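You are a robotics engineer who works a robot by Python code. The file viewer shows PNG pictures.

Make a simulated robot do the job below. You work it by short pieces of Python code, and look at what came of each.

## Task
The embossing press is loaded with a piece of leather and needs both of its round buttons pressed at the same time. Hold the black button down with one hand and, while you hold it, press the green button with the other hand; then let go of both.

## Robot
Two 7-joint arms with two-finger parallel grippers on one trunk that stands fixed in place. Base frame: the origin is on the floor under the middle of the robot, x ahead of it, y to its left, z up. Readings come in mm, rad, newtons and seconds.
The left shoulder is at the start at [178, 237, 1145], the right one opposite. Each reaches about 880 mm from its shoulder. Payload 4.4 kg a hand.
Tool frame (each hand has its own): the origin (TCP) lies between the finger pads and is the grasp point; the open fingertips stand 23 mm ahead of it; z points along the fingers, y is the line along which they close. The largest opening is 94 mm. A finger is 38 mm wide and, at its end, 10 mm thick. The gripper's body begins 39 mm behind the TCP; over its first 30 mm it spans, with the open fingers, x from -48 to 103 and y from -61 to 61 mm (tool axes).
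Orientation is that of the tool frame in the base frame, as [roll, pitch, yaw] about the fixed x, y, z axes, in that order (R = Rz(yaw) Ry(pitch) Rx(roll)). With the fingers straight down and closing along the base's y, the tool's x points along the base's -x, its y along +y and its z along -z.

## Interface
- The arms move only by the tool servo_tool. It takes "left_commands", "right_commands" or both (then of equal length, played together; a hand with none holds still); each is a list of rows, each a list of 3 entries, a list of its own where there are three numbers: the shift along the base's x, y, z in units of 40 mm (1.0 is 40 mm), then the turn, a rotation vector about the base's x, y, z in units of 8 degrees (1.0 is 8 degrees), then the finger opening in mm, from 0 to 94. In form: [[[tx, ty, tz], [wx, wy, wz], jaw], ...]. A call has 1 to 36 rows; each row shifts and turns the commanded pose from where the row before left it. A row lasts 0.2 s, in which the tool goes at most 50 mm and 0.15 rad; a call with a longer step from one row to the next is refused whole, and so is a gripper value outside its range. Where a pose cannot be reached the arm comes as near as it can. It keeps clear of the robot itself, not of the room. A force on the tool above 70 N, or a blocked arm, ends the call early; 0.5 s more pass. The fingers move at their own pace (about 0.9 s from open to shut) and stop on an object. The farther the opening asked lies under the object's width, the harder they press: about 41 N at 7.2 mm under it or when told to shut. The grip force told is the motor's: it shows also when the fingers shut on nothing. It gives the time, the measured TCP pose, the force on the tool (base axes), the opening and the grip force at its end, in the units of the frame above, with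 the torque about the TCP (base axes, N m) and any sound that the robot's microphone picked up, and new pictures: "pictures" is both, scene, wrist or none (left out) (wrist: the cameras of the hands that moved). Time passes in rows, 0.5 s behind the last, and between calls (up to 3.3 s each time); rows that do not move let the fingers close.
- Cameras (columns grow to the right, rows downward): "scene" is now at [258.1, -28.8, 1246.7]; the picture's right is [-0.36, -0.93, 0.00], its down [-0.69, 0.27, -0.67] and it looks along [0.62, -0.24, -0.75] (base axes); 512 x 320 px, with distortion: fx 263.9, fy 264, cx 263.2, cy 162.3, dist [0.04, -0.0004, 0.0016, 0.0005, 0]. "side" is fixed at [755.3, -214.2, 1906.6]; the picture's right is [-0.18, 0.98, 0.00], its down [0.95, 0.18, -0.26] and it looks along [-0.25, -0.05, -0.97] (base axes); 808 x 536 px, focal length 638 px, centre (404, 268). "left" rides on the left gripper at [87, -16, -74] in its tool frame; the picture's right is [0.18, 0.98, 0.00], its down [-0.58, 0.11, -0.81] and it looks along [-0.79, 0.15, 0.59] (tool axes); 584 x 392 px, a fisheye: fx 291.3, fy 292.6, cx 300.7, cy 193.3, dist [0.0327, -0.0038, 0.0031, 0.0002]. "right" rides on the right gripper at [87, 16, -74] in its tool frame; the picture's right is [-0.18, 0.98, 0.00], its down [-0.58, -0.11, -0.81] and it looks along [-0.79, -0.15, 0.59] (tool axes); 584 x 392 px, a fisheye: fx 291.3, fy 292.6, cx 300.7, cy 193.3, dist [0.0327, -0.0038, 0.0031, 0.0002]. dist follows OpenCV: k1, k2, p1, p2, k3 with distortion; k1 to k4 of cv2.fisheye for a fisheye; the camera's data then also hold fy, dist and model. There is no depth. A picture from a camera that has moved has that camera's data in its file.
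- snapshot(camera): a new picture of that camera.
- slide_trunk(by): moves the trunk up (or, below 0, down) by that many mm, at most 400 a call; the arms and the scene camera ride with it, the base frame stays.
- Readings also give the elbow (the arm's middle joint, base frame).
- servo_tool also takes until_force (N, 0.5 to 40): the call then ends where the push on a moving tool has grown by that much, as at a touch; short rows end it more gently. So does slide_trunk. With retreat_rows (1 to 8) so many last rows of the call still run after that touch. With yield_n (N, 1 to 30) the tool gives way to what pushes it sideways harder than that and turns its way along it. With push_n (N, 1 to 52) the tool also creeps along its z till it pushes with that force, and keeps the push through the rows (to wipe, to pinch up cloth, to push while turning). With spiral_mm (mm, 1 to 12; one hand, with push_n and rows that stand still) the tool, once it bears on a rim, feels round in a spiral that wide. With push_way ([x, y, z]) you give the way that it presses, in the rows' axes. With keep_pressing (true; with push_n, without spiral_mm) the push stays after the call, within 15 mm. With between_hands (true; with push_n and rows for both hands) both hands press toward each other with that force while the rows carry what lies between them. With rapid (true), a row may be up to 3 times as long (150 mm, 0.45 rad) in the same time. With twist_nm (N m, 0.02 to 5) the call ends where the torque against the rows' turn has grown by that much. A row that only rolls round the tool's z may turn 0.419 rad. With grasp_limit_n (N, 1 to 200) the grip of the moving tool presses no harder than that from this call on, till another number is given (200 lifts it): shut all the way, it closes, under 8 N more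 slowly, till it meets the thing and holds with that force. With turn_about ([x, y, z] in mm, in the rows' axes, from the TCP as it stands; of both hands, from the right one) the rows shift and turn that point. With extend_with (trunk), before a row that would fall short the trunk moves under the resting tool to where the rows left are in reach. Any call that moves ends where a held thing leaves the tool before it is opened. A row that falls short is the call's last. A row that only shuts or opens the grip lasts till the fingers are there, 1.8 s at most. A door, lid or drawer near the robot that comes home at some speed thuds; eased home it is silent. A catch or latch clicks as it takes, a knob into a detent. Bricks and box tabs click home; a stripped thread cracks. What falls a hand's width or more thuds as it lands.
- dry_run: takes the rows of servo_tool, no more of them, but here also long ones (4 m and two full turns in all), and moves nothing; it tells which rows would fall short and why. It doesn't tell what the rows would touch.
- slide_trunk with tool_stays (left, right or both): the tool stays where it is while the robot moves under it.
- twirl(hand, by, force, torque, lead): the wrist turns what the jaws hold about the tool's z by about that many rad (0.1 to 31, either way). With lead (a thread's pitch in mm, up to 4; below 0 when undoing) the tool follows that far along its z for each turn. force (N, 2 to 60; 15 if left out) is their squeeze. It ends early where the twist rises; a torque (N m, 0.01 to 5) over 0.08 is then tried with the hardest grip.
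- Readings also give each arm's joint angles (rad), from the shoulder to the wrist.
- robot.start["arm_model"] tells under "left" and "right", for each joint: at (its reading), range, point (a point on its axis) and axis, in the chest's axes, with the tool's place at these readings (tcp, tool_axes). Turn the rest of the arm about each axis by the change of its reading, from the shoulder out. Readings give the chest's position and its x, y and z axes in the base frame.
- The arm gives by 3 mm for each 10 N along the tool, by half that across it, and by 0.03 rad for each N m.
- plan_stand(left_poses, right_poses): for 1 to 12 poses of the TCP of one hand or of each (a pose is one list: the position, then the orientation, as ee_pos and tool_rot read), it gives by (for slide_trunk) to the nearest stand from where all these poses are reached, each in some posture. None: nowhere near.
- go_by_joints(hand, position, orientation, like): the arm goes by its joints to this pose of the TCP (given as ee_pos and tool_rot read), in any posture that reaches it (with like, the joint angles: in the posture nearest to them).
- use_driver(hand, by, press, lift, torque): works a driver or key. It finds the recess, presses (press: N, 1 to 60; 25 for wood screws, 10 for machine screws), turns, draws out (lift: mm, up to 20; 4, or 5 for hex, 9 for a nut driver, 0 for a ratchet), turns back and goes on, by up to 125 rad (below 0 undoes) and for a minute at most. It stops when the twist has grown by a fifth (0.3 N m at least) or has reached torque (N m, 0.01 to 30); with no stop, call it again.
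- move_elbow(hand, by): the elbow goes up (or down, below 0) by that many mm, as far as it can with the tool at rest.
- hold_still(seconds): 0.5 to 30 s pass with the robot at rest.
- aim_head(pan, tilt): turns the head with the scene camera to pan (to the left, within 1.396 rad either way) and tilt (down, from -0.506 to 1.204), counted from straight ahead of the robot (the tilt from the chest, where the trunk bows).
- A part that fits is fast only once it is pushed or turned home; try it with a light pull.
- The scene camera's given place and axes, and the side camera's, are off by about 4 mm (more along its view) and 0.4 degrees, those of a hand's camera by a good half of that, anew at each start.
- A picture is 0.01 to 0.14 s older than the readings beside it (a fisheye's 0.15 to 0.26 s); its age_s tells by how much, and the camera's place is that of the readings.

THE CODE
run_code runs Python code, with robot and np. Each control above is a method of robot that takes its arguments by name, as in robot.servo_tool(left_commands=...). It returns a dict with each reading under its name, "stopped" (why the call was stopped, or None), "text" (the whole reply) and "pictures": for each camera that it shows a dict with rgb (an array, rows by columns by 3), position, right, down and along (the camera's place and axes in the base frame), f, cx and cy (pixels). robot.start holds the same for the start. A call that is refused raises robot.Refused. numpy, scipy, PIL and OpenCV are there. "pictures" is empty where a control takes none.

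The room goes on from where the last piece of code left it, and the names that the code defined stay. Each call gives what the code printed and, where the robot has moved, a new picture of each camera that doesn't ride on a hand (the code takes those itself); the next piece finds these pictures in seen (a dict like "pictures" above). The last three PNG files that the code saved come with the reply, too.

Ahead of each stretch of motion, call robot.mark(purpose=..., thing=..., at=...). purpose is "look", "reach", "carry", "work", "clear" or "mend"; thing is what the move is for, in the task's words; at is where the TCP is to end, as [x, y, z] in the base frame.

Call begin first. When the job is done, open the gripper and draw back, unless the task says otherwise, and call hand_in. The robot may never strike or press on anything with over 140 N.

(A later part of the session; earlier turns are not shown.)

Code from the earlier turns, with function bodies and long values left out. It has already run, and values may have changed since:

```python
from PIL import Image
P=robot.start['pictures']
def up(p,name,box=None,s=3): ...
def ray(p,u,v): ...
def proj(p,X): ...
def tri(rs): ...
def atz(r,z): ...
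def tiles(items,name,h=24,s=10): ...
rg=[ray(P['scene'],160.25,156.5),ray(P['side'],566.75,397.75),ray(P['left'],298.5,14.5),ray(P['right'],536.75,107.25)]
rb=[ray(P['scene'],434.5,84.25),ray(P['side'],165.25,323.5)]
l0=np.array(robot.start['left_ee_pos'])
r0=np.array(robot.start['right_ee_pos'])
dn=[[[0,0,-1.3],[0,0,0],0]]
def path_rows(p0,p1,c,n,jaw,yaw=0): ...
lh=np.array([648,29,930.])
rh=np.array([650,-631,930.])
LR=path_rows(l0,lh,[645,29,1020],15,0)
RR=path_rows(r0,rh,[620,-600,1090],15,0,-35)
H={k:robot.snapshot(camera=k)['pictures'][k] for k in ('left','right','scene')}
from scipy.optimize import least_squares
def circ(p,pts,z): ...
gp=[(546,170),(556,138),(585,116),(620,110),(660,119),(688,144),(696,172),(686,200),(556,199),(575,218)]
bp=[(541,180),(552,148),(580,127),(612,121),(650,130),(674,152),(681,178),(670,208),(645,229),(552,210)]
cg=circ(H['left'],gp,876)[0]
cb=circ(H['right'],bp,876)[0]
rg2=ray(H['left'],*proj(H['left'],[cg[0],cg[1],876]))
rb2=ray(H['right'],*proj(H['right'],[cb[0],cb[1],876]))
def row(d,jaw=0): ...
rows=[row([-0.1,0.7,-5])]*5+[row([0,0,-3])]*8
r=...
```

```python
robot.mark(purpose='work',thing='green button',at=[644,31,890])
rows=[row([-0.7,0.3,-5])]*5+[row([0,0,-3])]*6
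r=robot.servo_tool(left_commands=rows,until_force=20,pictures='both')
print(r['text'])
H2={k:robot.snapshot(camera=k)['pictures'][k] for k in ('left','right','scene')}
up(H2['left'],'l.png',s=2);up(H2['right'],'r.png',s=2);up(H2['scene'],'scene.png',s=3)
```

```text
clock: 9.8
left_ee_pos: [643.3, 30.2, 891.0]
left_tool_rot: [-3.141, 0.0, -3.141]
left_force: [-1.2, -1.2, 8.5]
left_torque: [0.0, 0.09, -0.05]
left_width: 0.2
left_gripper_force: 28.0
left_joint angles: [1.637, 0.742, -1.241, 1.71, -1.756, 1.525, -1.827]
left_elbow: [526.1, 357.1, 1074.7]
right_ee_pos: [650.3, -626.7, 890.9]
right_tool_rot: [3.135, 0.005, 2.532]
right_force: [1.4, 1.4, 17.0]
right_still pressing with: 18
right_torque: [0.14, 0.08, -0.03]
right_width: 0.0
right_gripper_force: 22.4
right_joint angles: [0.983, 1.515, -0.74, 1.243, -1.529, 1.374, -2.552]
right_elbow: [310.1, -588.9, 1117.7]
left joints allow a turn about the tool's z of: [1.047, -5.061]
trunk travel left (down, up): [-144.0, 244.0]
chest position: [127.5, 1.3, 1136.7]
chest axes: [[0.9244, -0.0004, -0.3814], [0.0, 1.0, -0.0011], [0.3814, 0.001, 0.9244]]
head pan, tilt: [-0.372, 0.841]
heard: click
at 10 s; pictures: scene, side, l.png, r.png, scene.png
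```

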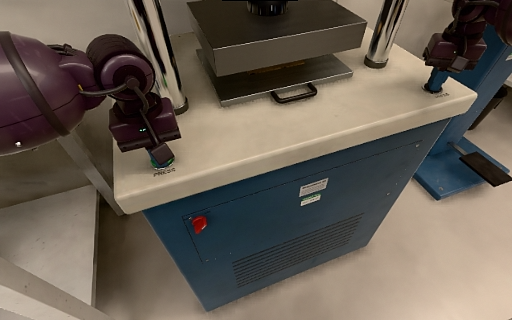

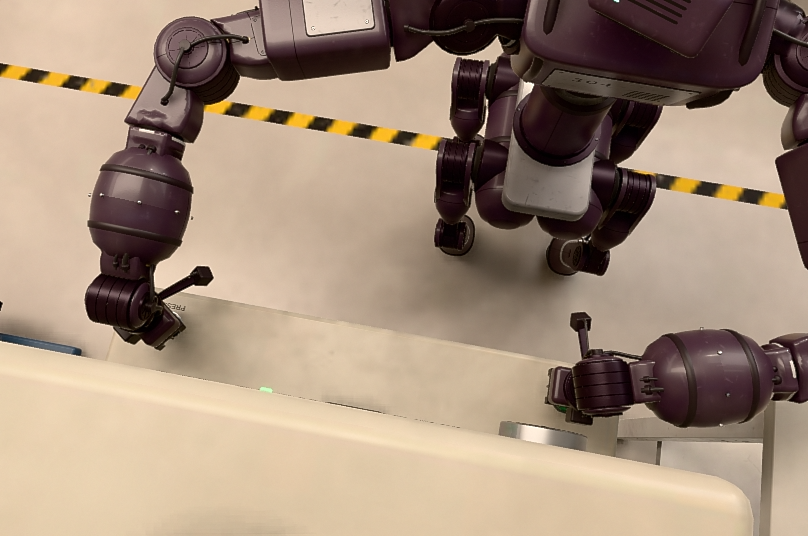

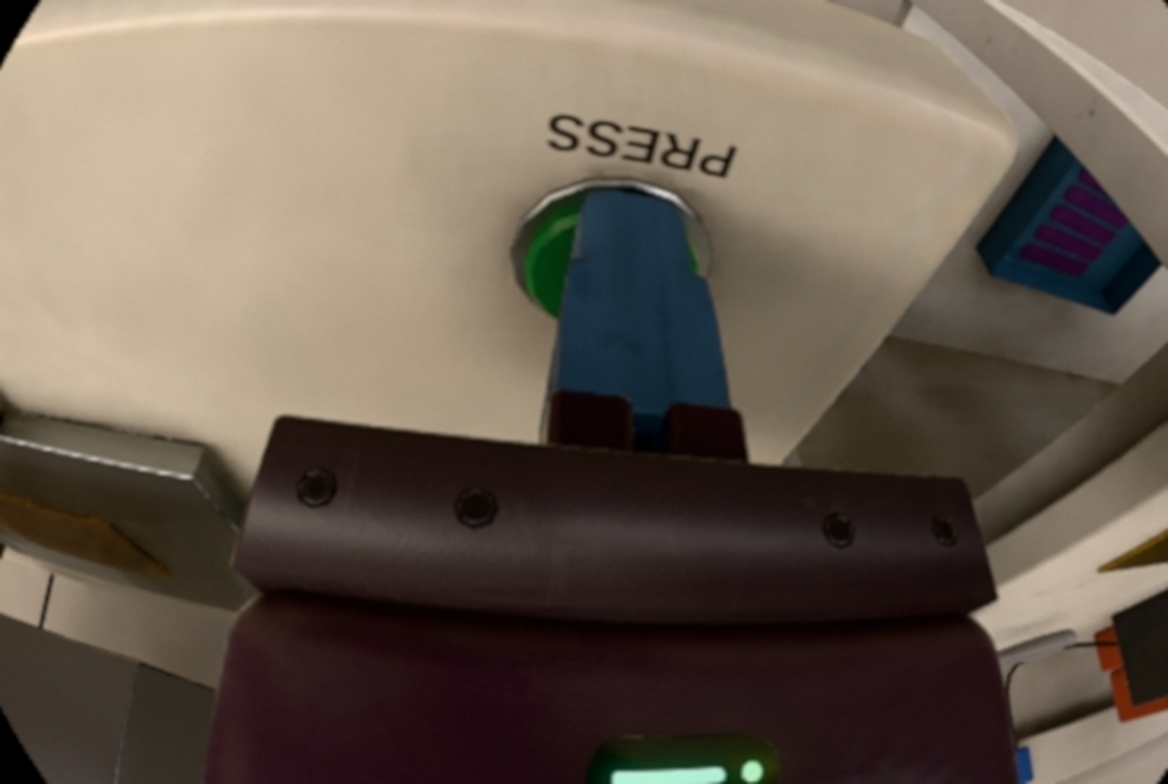

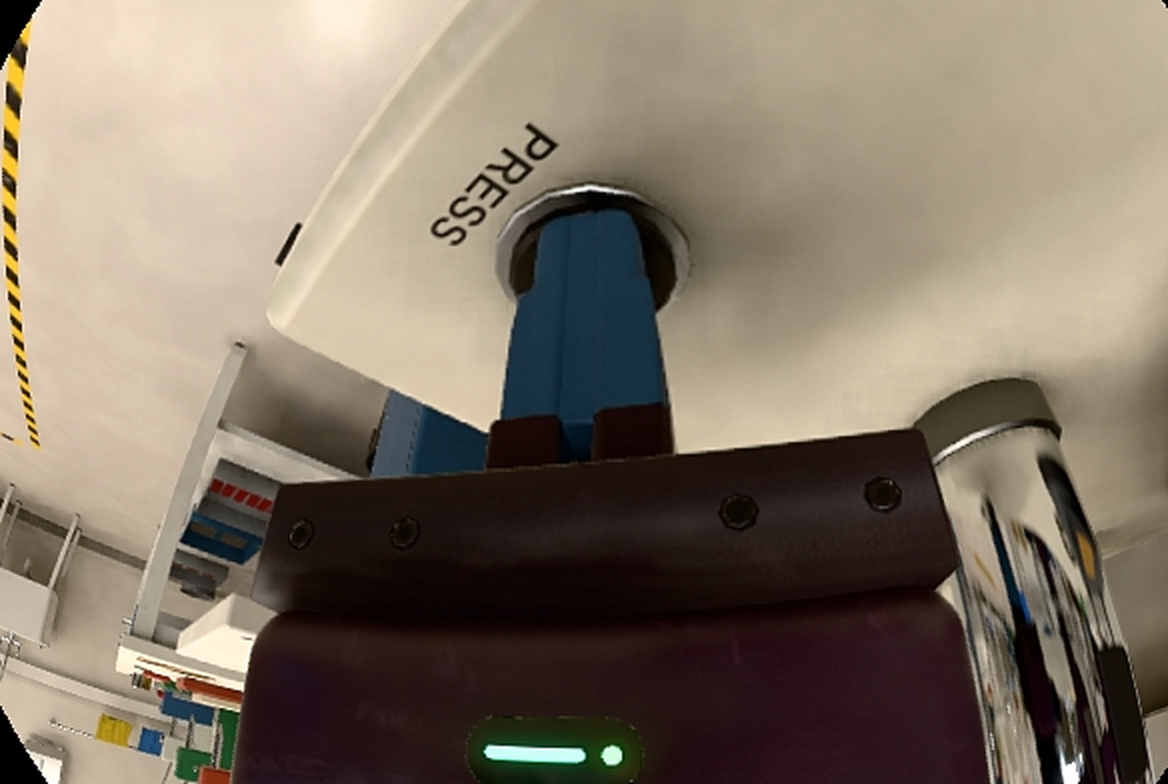

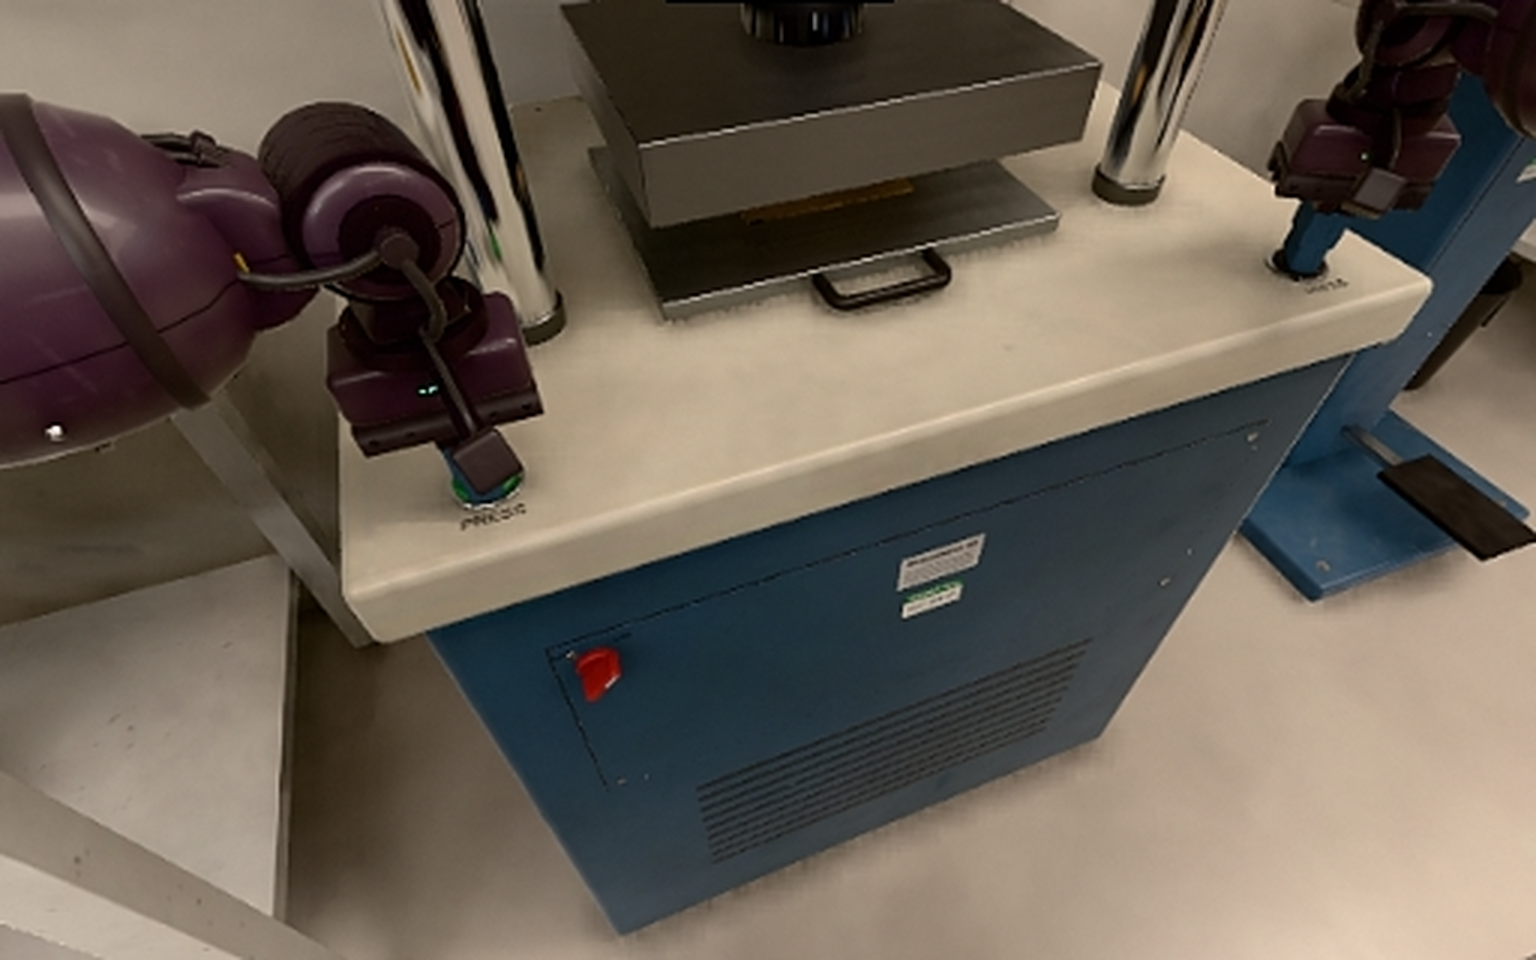

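```python
r=robot.hold_still(seconds=1.5)
print(r['text'])
up(robot.snapshot(camera='scene')['pictures']['scene'],'scene.png',s=3)
up(robot.snapshot(camera='left')['pictures']['left'],'l.png',s=2)
```

```text
clock: 12.7
left_ee_pos: [643.3, 30.1, 891.0]
left_tool_rot: [3.14, 0.0, -3.141]
left_force: [-0.3, -1.1, 7.6]
left_mean force: [-0.83, -0.48, 6.95]
left_torque: [-0.03, 0.07, 0.0]
left_width: 0.2
left_gripper_force: 28.3
left_joint angles: [1.639, 0.742, -1.241, 1.712, -1.756, 1.525, -1.827]
left_elbow: [528.3, 354.1, 1074.0]
right_ee_pos: [650.3, -626.7, 890.9]
right_tool_rot: [3.135, 0.005, 2.532]
right_force: [0.8, 1.7, 16.3]
right_mean force: [0.71, 1.34, 16.77]
right_still pressing with: 18
right_torque: [0.1, 0.14, 0.0]
right_width: 0.0
right_gripper_force: 21.8
right_joint angles: [0.983, 1.517, -0.74, 1.244, -1.529, 1.374, -2.552]
right_elbow: [310.1, -588.9, 1117.7]
trunk travel left (down, up): [-144.0, 244.0]
chest position: [127.7, 1.3, 1136.4]
chest axes: [[0.924, -0.0004, -0.3823], [0.0, 1.0, -0.0011], [0.3823, 0.001, 0.924]]
head pan, tilt: [-0.372, 0.841]
at 13 s; pictures: scene, side, scene.png, l.png
```

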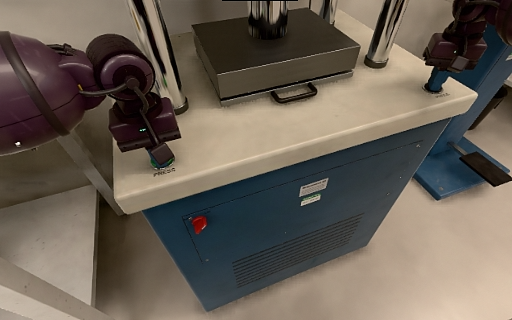

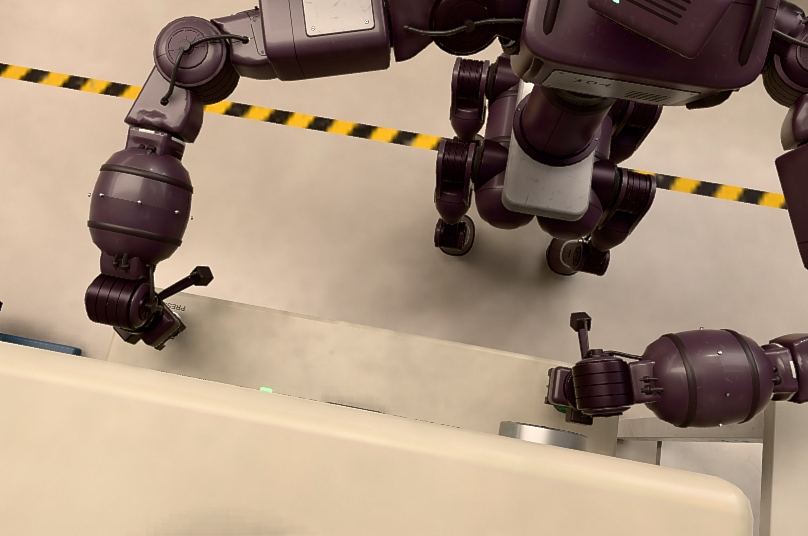

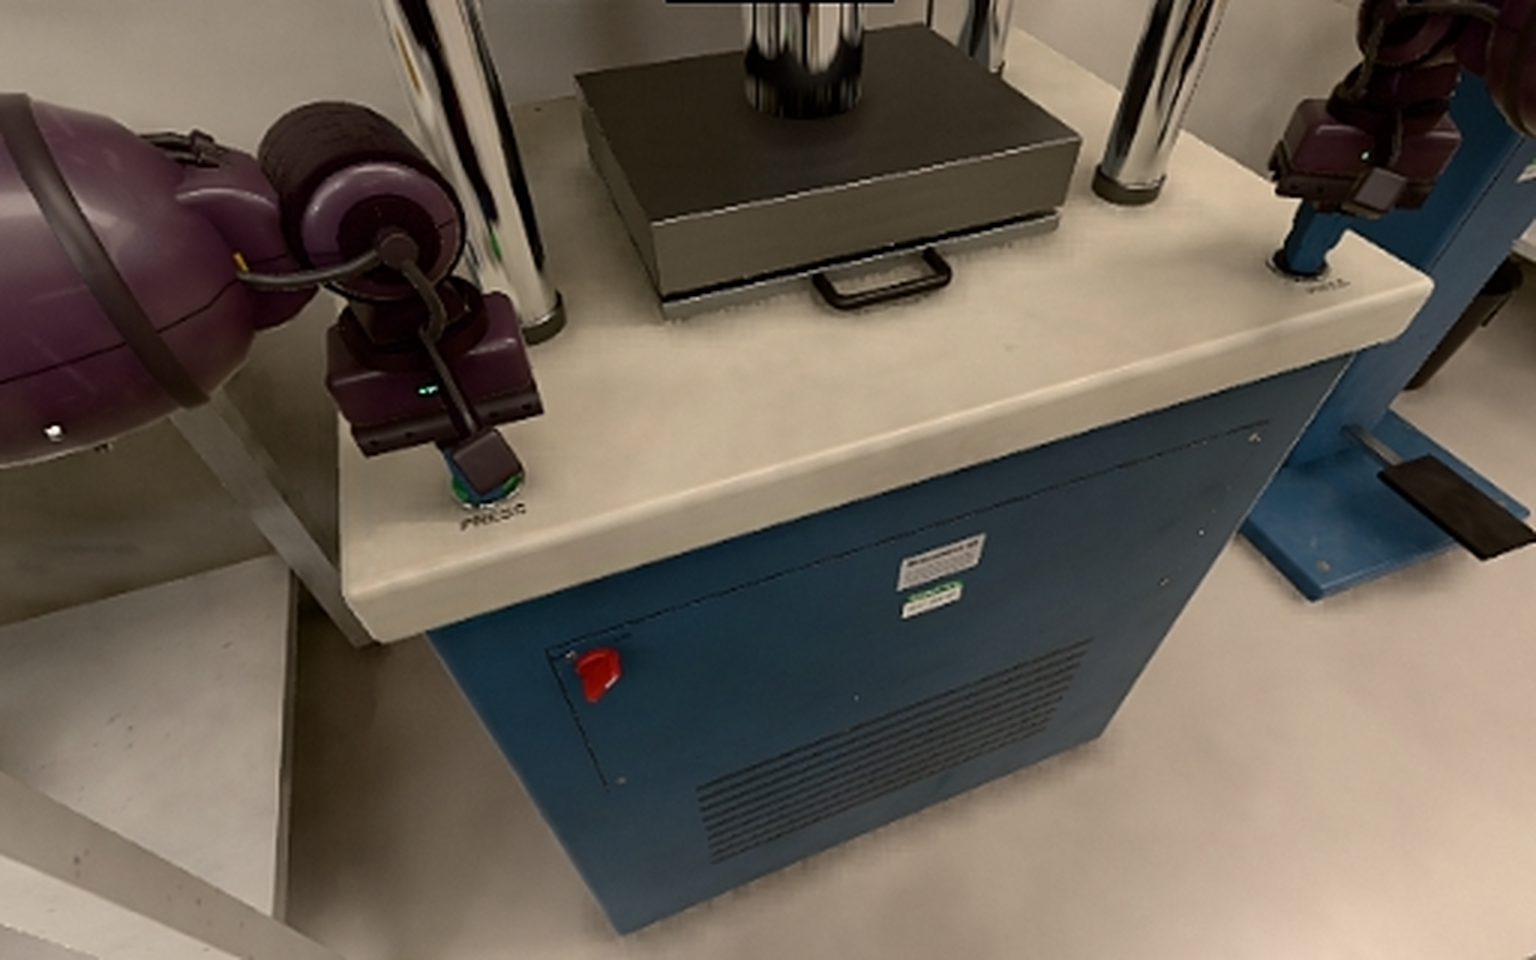

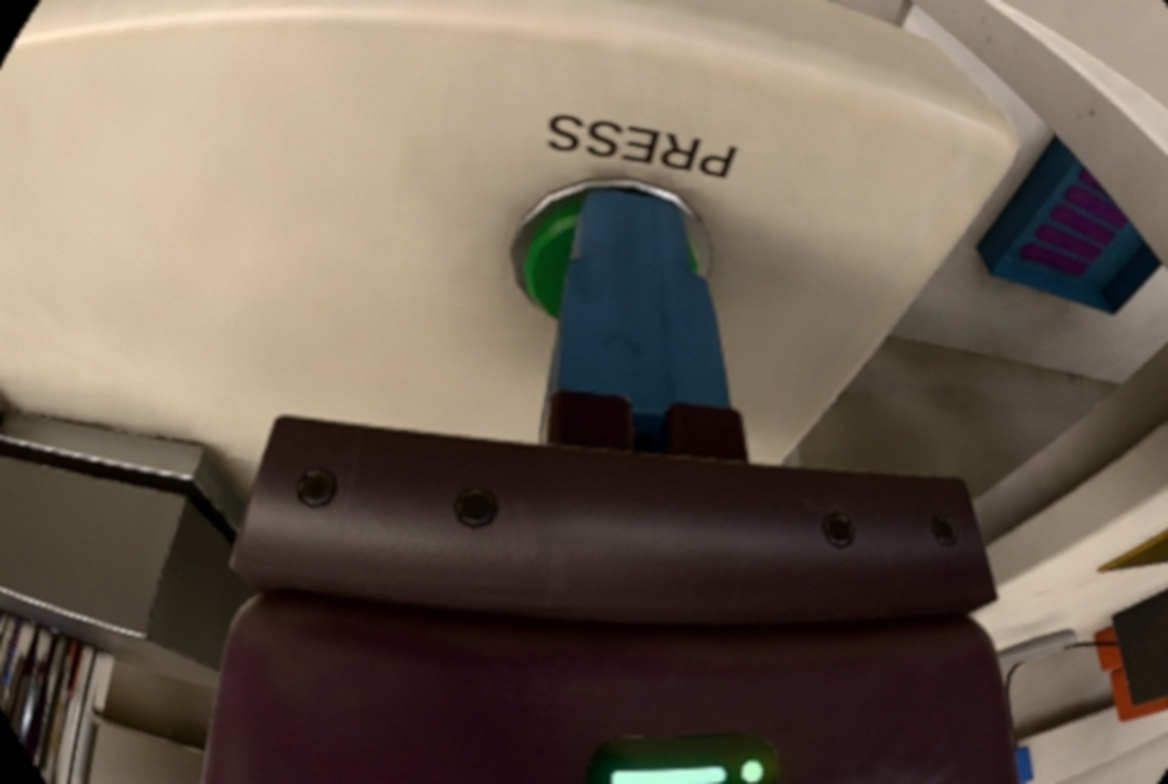

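```python
lp=np.array(r['left_ee_pos']);rp=np.array(r['right_ee_pos'])
le=lp+[-80,10,130];re_=rp+[-80,20,135]
LR=path_rows(lp,le,lp+[0,0,85],9,94);RR=path_rows(rp,re_,rp+[0,0,90],9,94)
for i in range(3): LR[i][2]=0;RR[i][2]=0
d=robot.dry_run(left_commands=LR,right_commands=RR)['text'];print(d)
if 'every row' in d:
    robot.mark(purpose='clear',thing='black and green buttons',at=re_.tolist())
    r=robot.servo_tool(left_commands=LR,right_commands=RR,pictures='both')
    print(r['text'])
    H3={k:robot.snapshot(camera=k)['pictures'][k] for k in ('left','right','scene')}
    up(H3['left'],'l.png',s=2);up(H3['right'],'r.png',s=2);up(H3['scene'],'scene.png',s=3)
```

```text
every row is in reach
clock: 15.5
left_ee_pos: [565.9, 39.2, 1016.4]
left_tool_rot: [3.136, 0.002, -3.14]
left_force: [0.5, -0.5, -0.1]
left_torque: [0.03, 0.0, -0.02]
left_width: 94.1
left_gripper_force: 0.0
left_joint angles: [1.768, 0.859, -1.107, 2.021, -1.545, 1.693, -1.593]
left_elbow: [526.6, 379.1, 1139.0]
right_ee_pos: [569.2, -606.0, 1014.4]
right_tool_rot: [-3.141, -0.001, 2.531]
right_force: [0.2, -0.2, -0.2]
right_torque: [-0.02, -0.01, -0.01]
right_width: 94.0
right_gripper_force: 0.0
right_joint angles: [0.857, 1.93, -0.679, 1.607, -1.239, 1.347, -2.477]
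right_elbow: [232.9, -593.8, 1244.2]
left joints allow a turn about the tool's z of: [1.396, -4.538]
right joints allow a turn about the tool's z of: [5.411, -0.524]
trunk travel left (down, up): [-144.0, 244.0]
chest position: [130.3, 0.0, 1135.7]
chest axes: [[0.9233, 0.0, -0.384], [0.0, 1.0, 0.0], [0.384, 0.0, 0.9233]]
head pan, tilt: [-0.372, 0.841]
at 16 s; pictures: scene, side, l.png, r.png, scene.png
```

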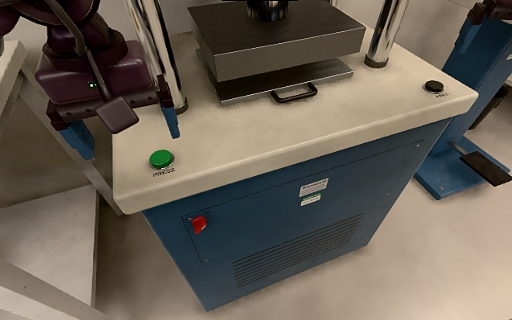

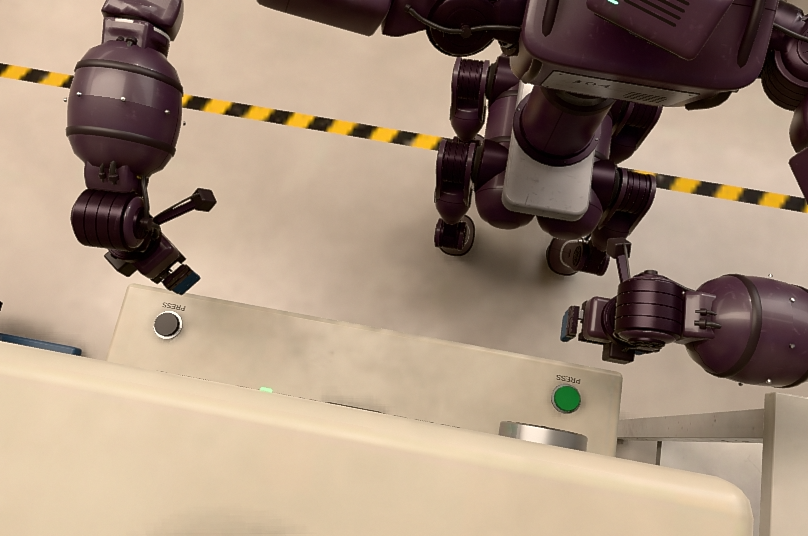

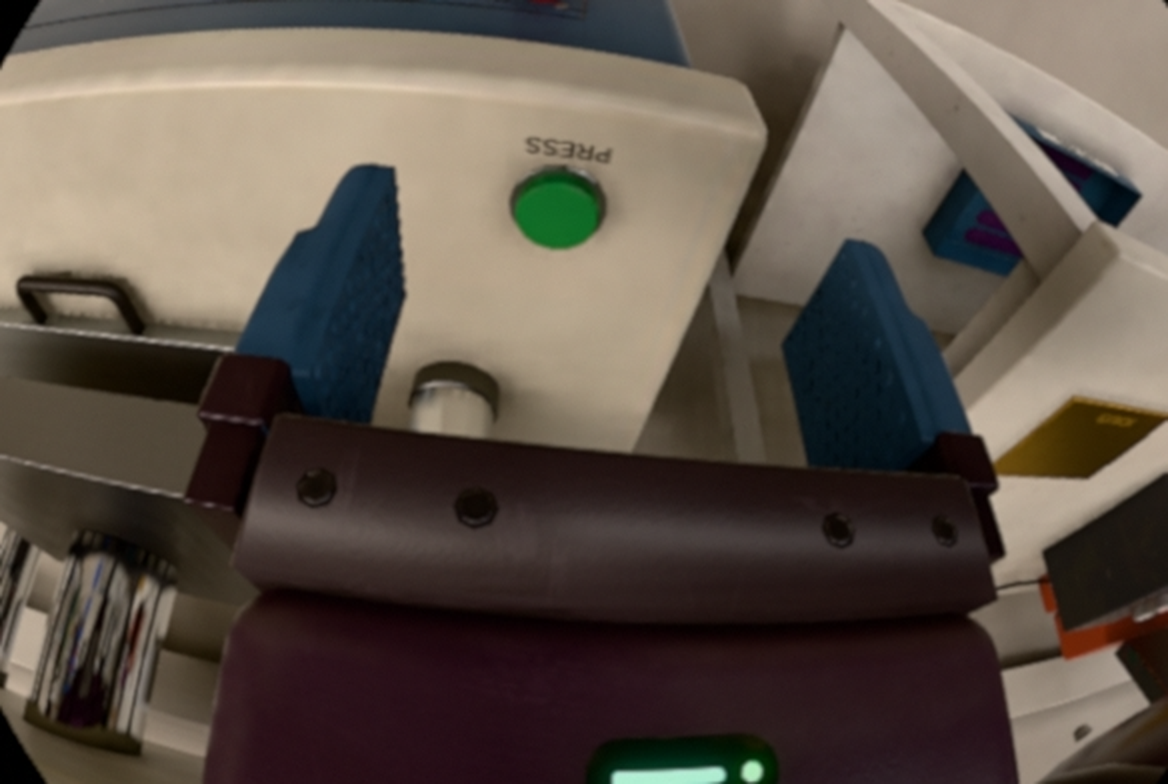

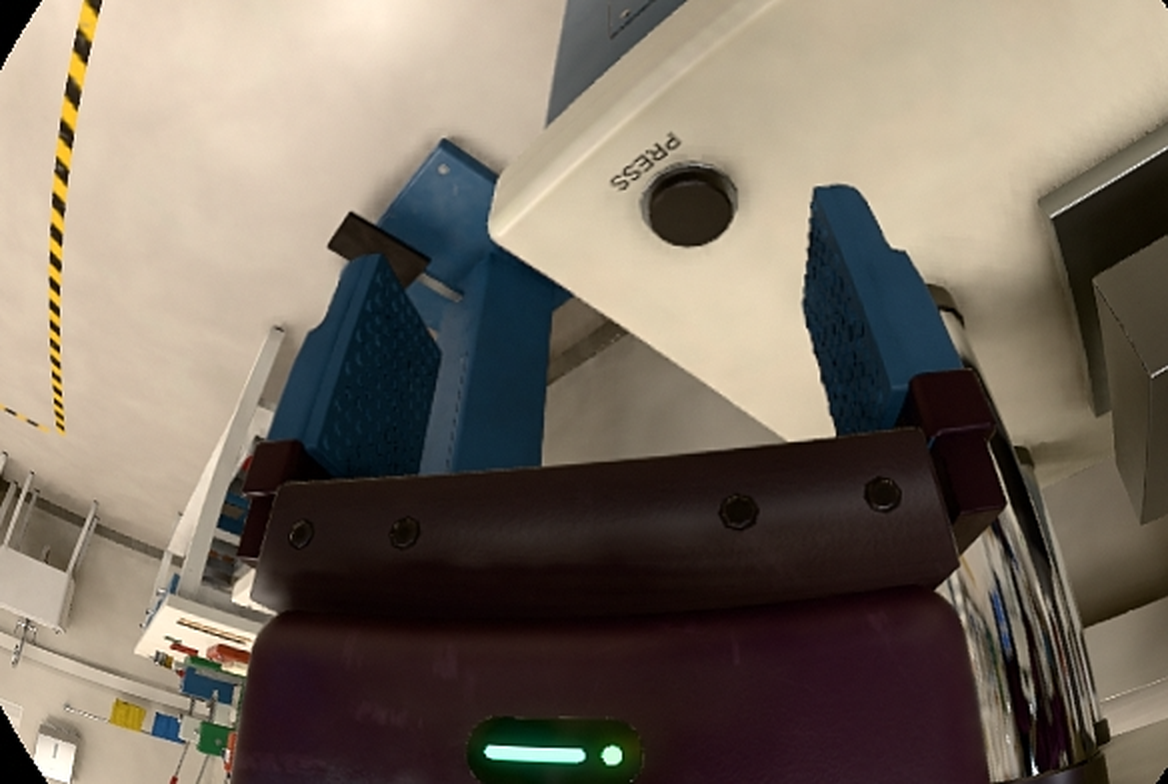

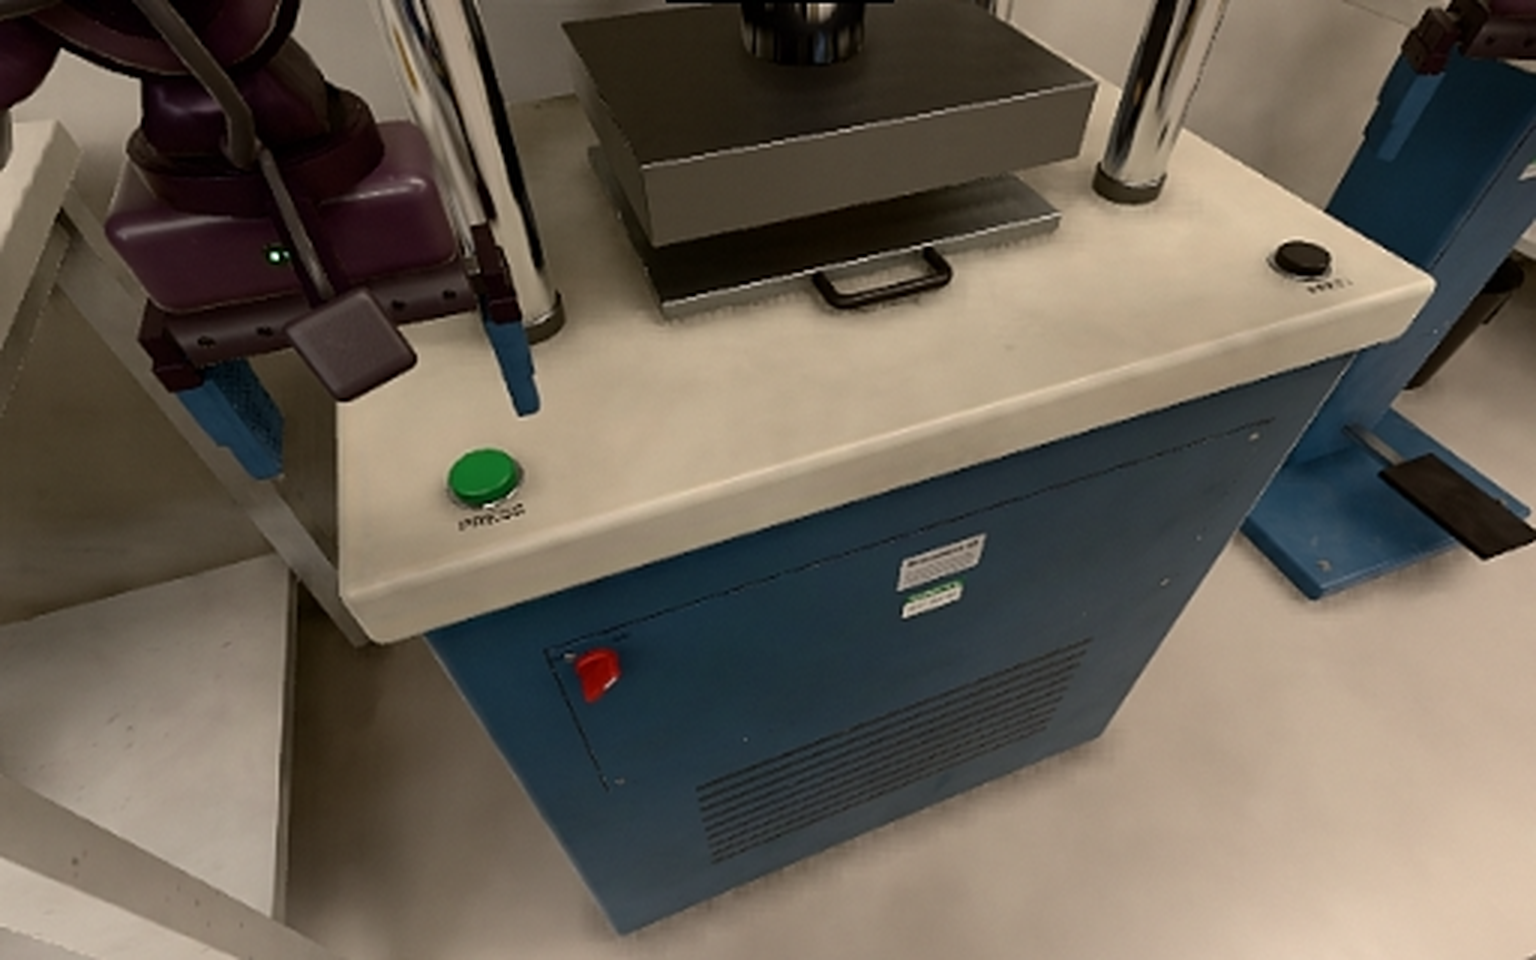

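```python
robot.hold_still(seconds=0.5)
s=robot.snapshot(camera='scene')['pictures']['scene']
a=np.vstack([P['scene']['rgb'][20:110,190:380],s['rgb'][20:110,190:380]])
Image.fromarray(a).resize((190*6,180*6),Image.LANCZOS).save('cmp.png')
```

```text
at 18 s; pictures: scene, side, cmp.png
```

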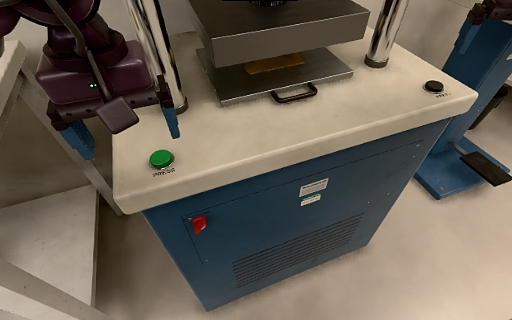

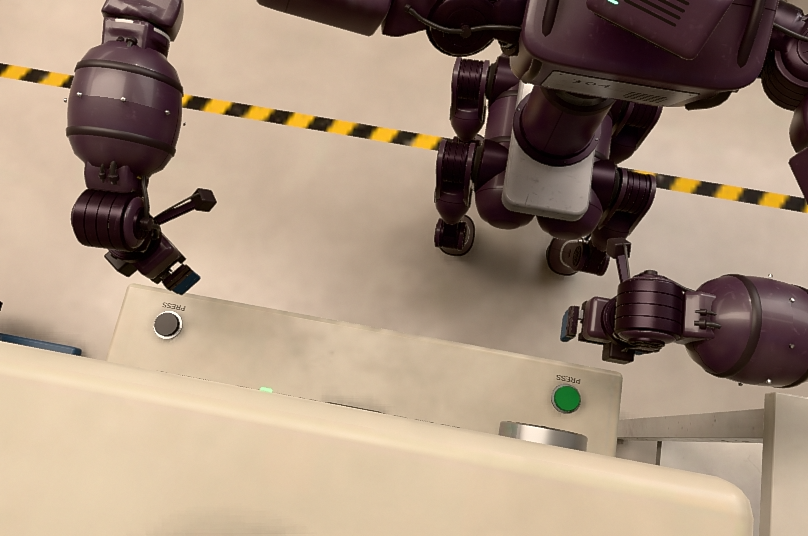

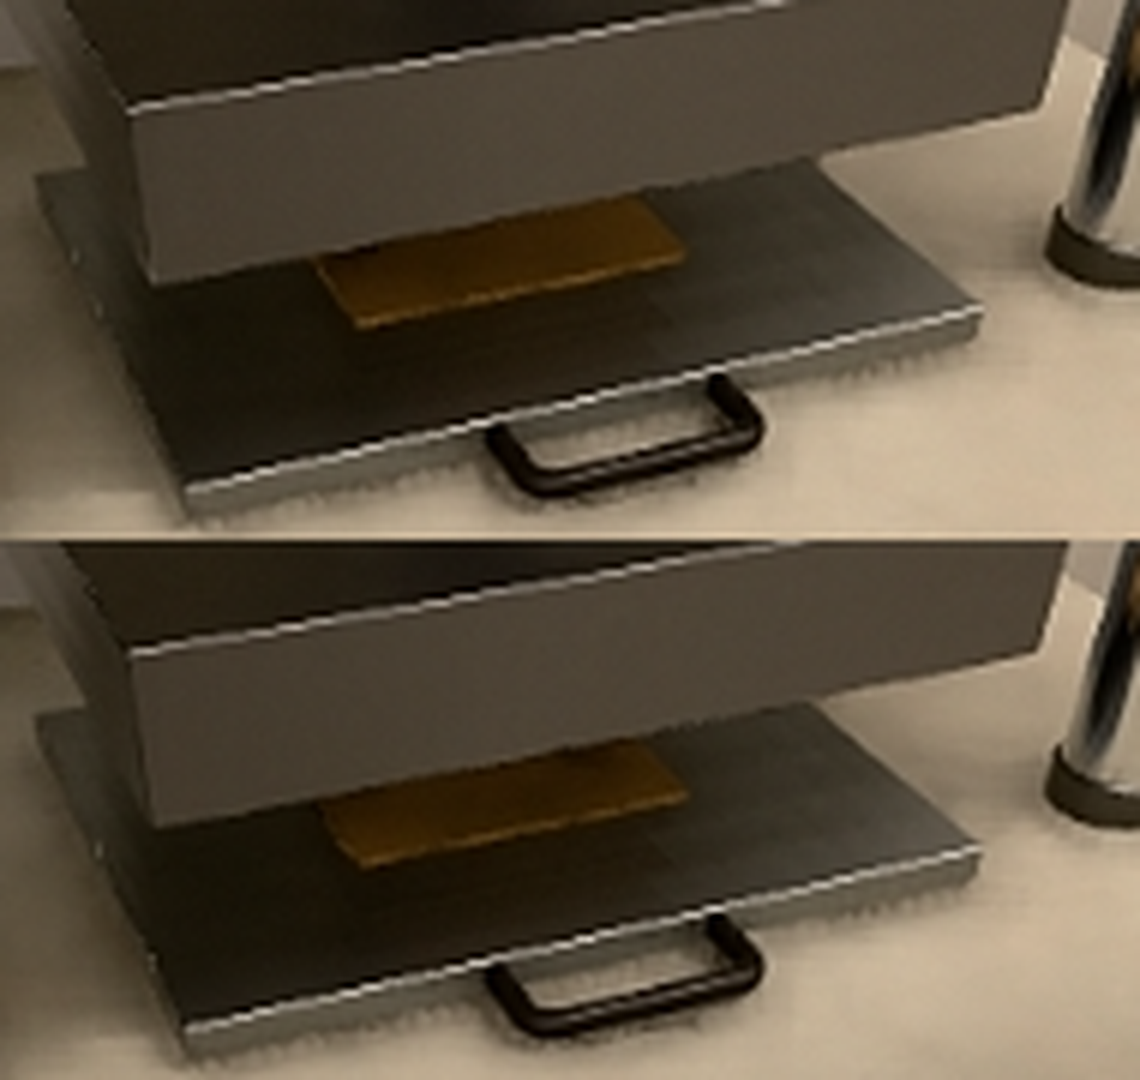

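Request:
hand_in()

```text
Handed in.
```

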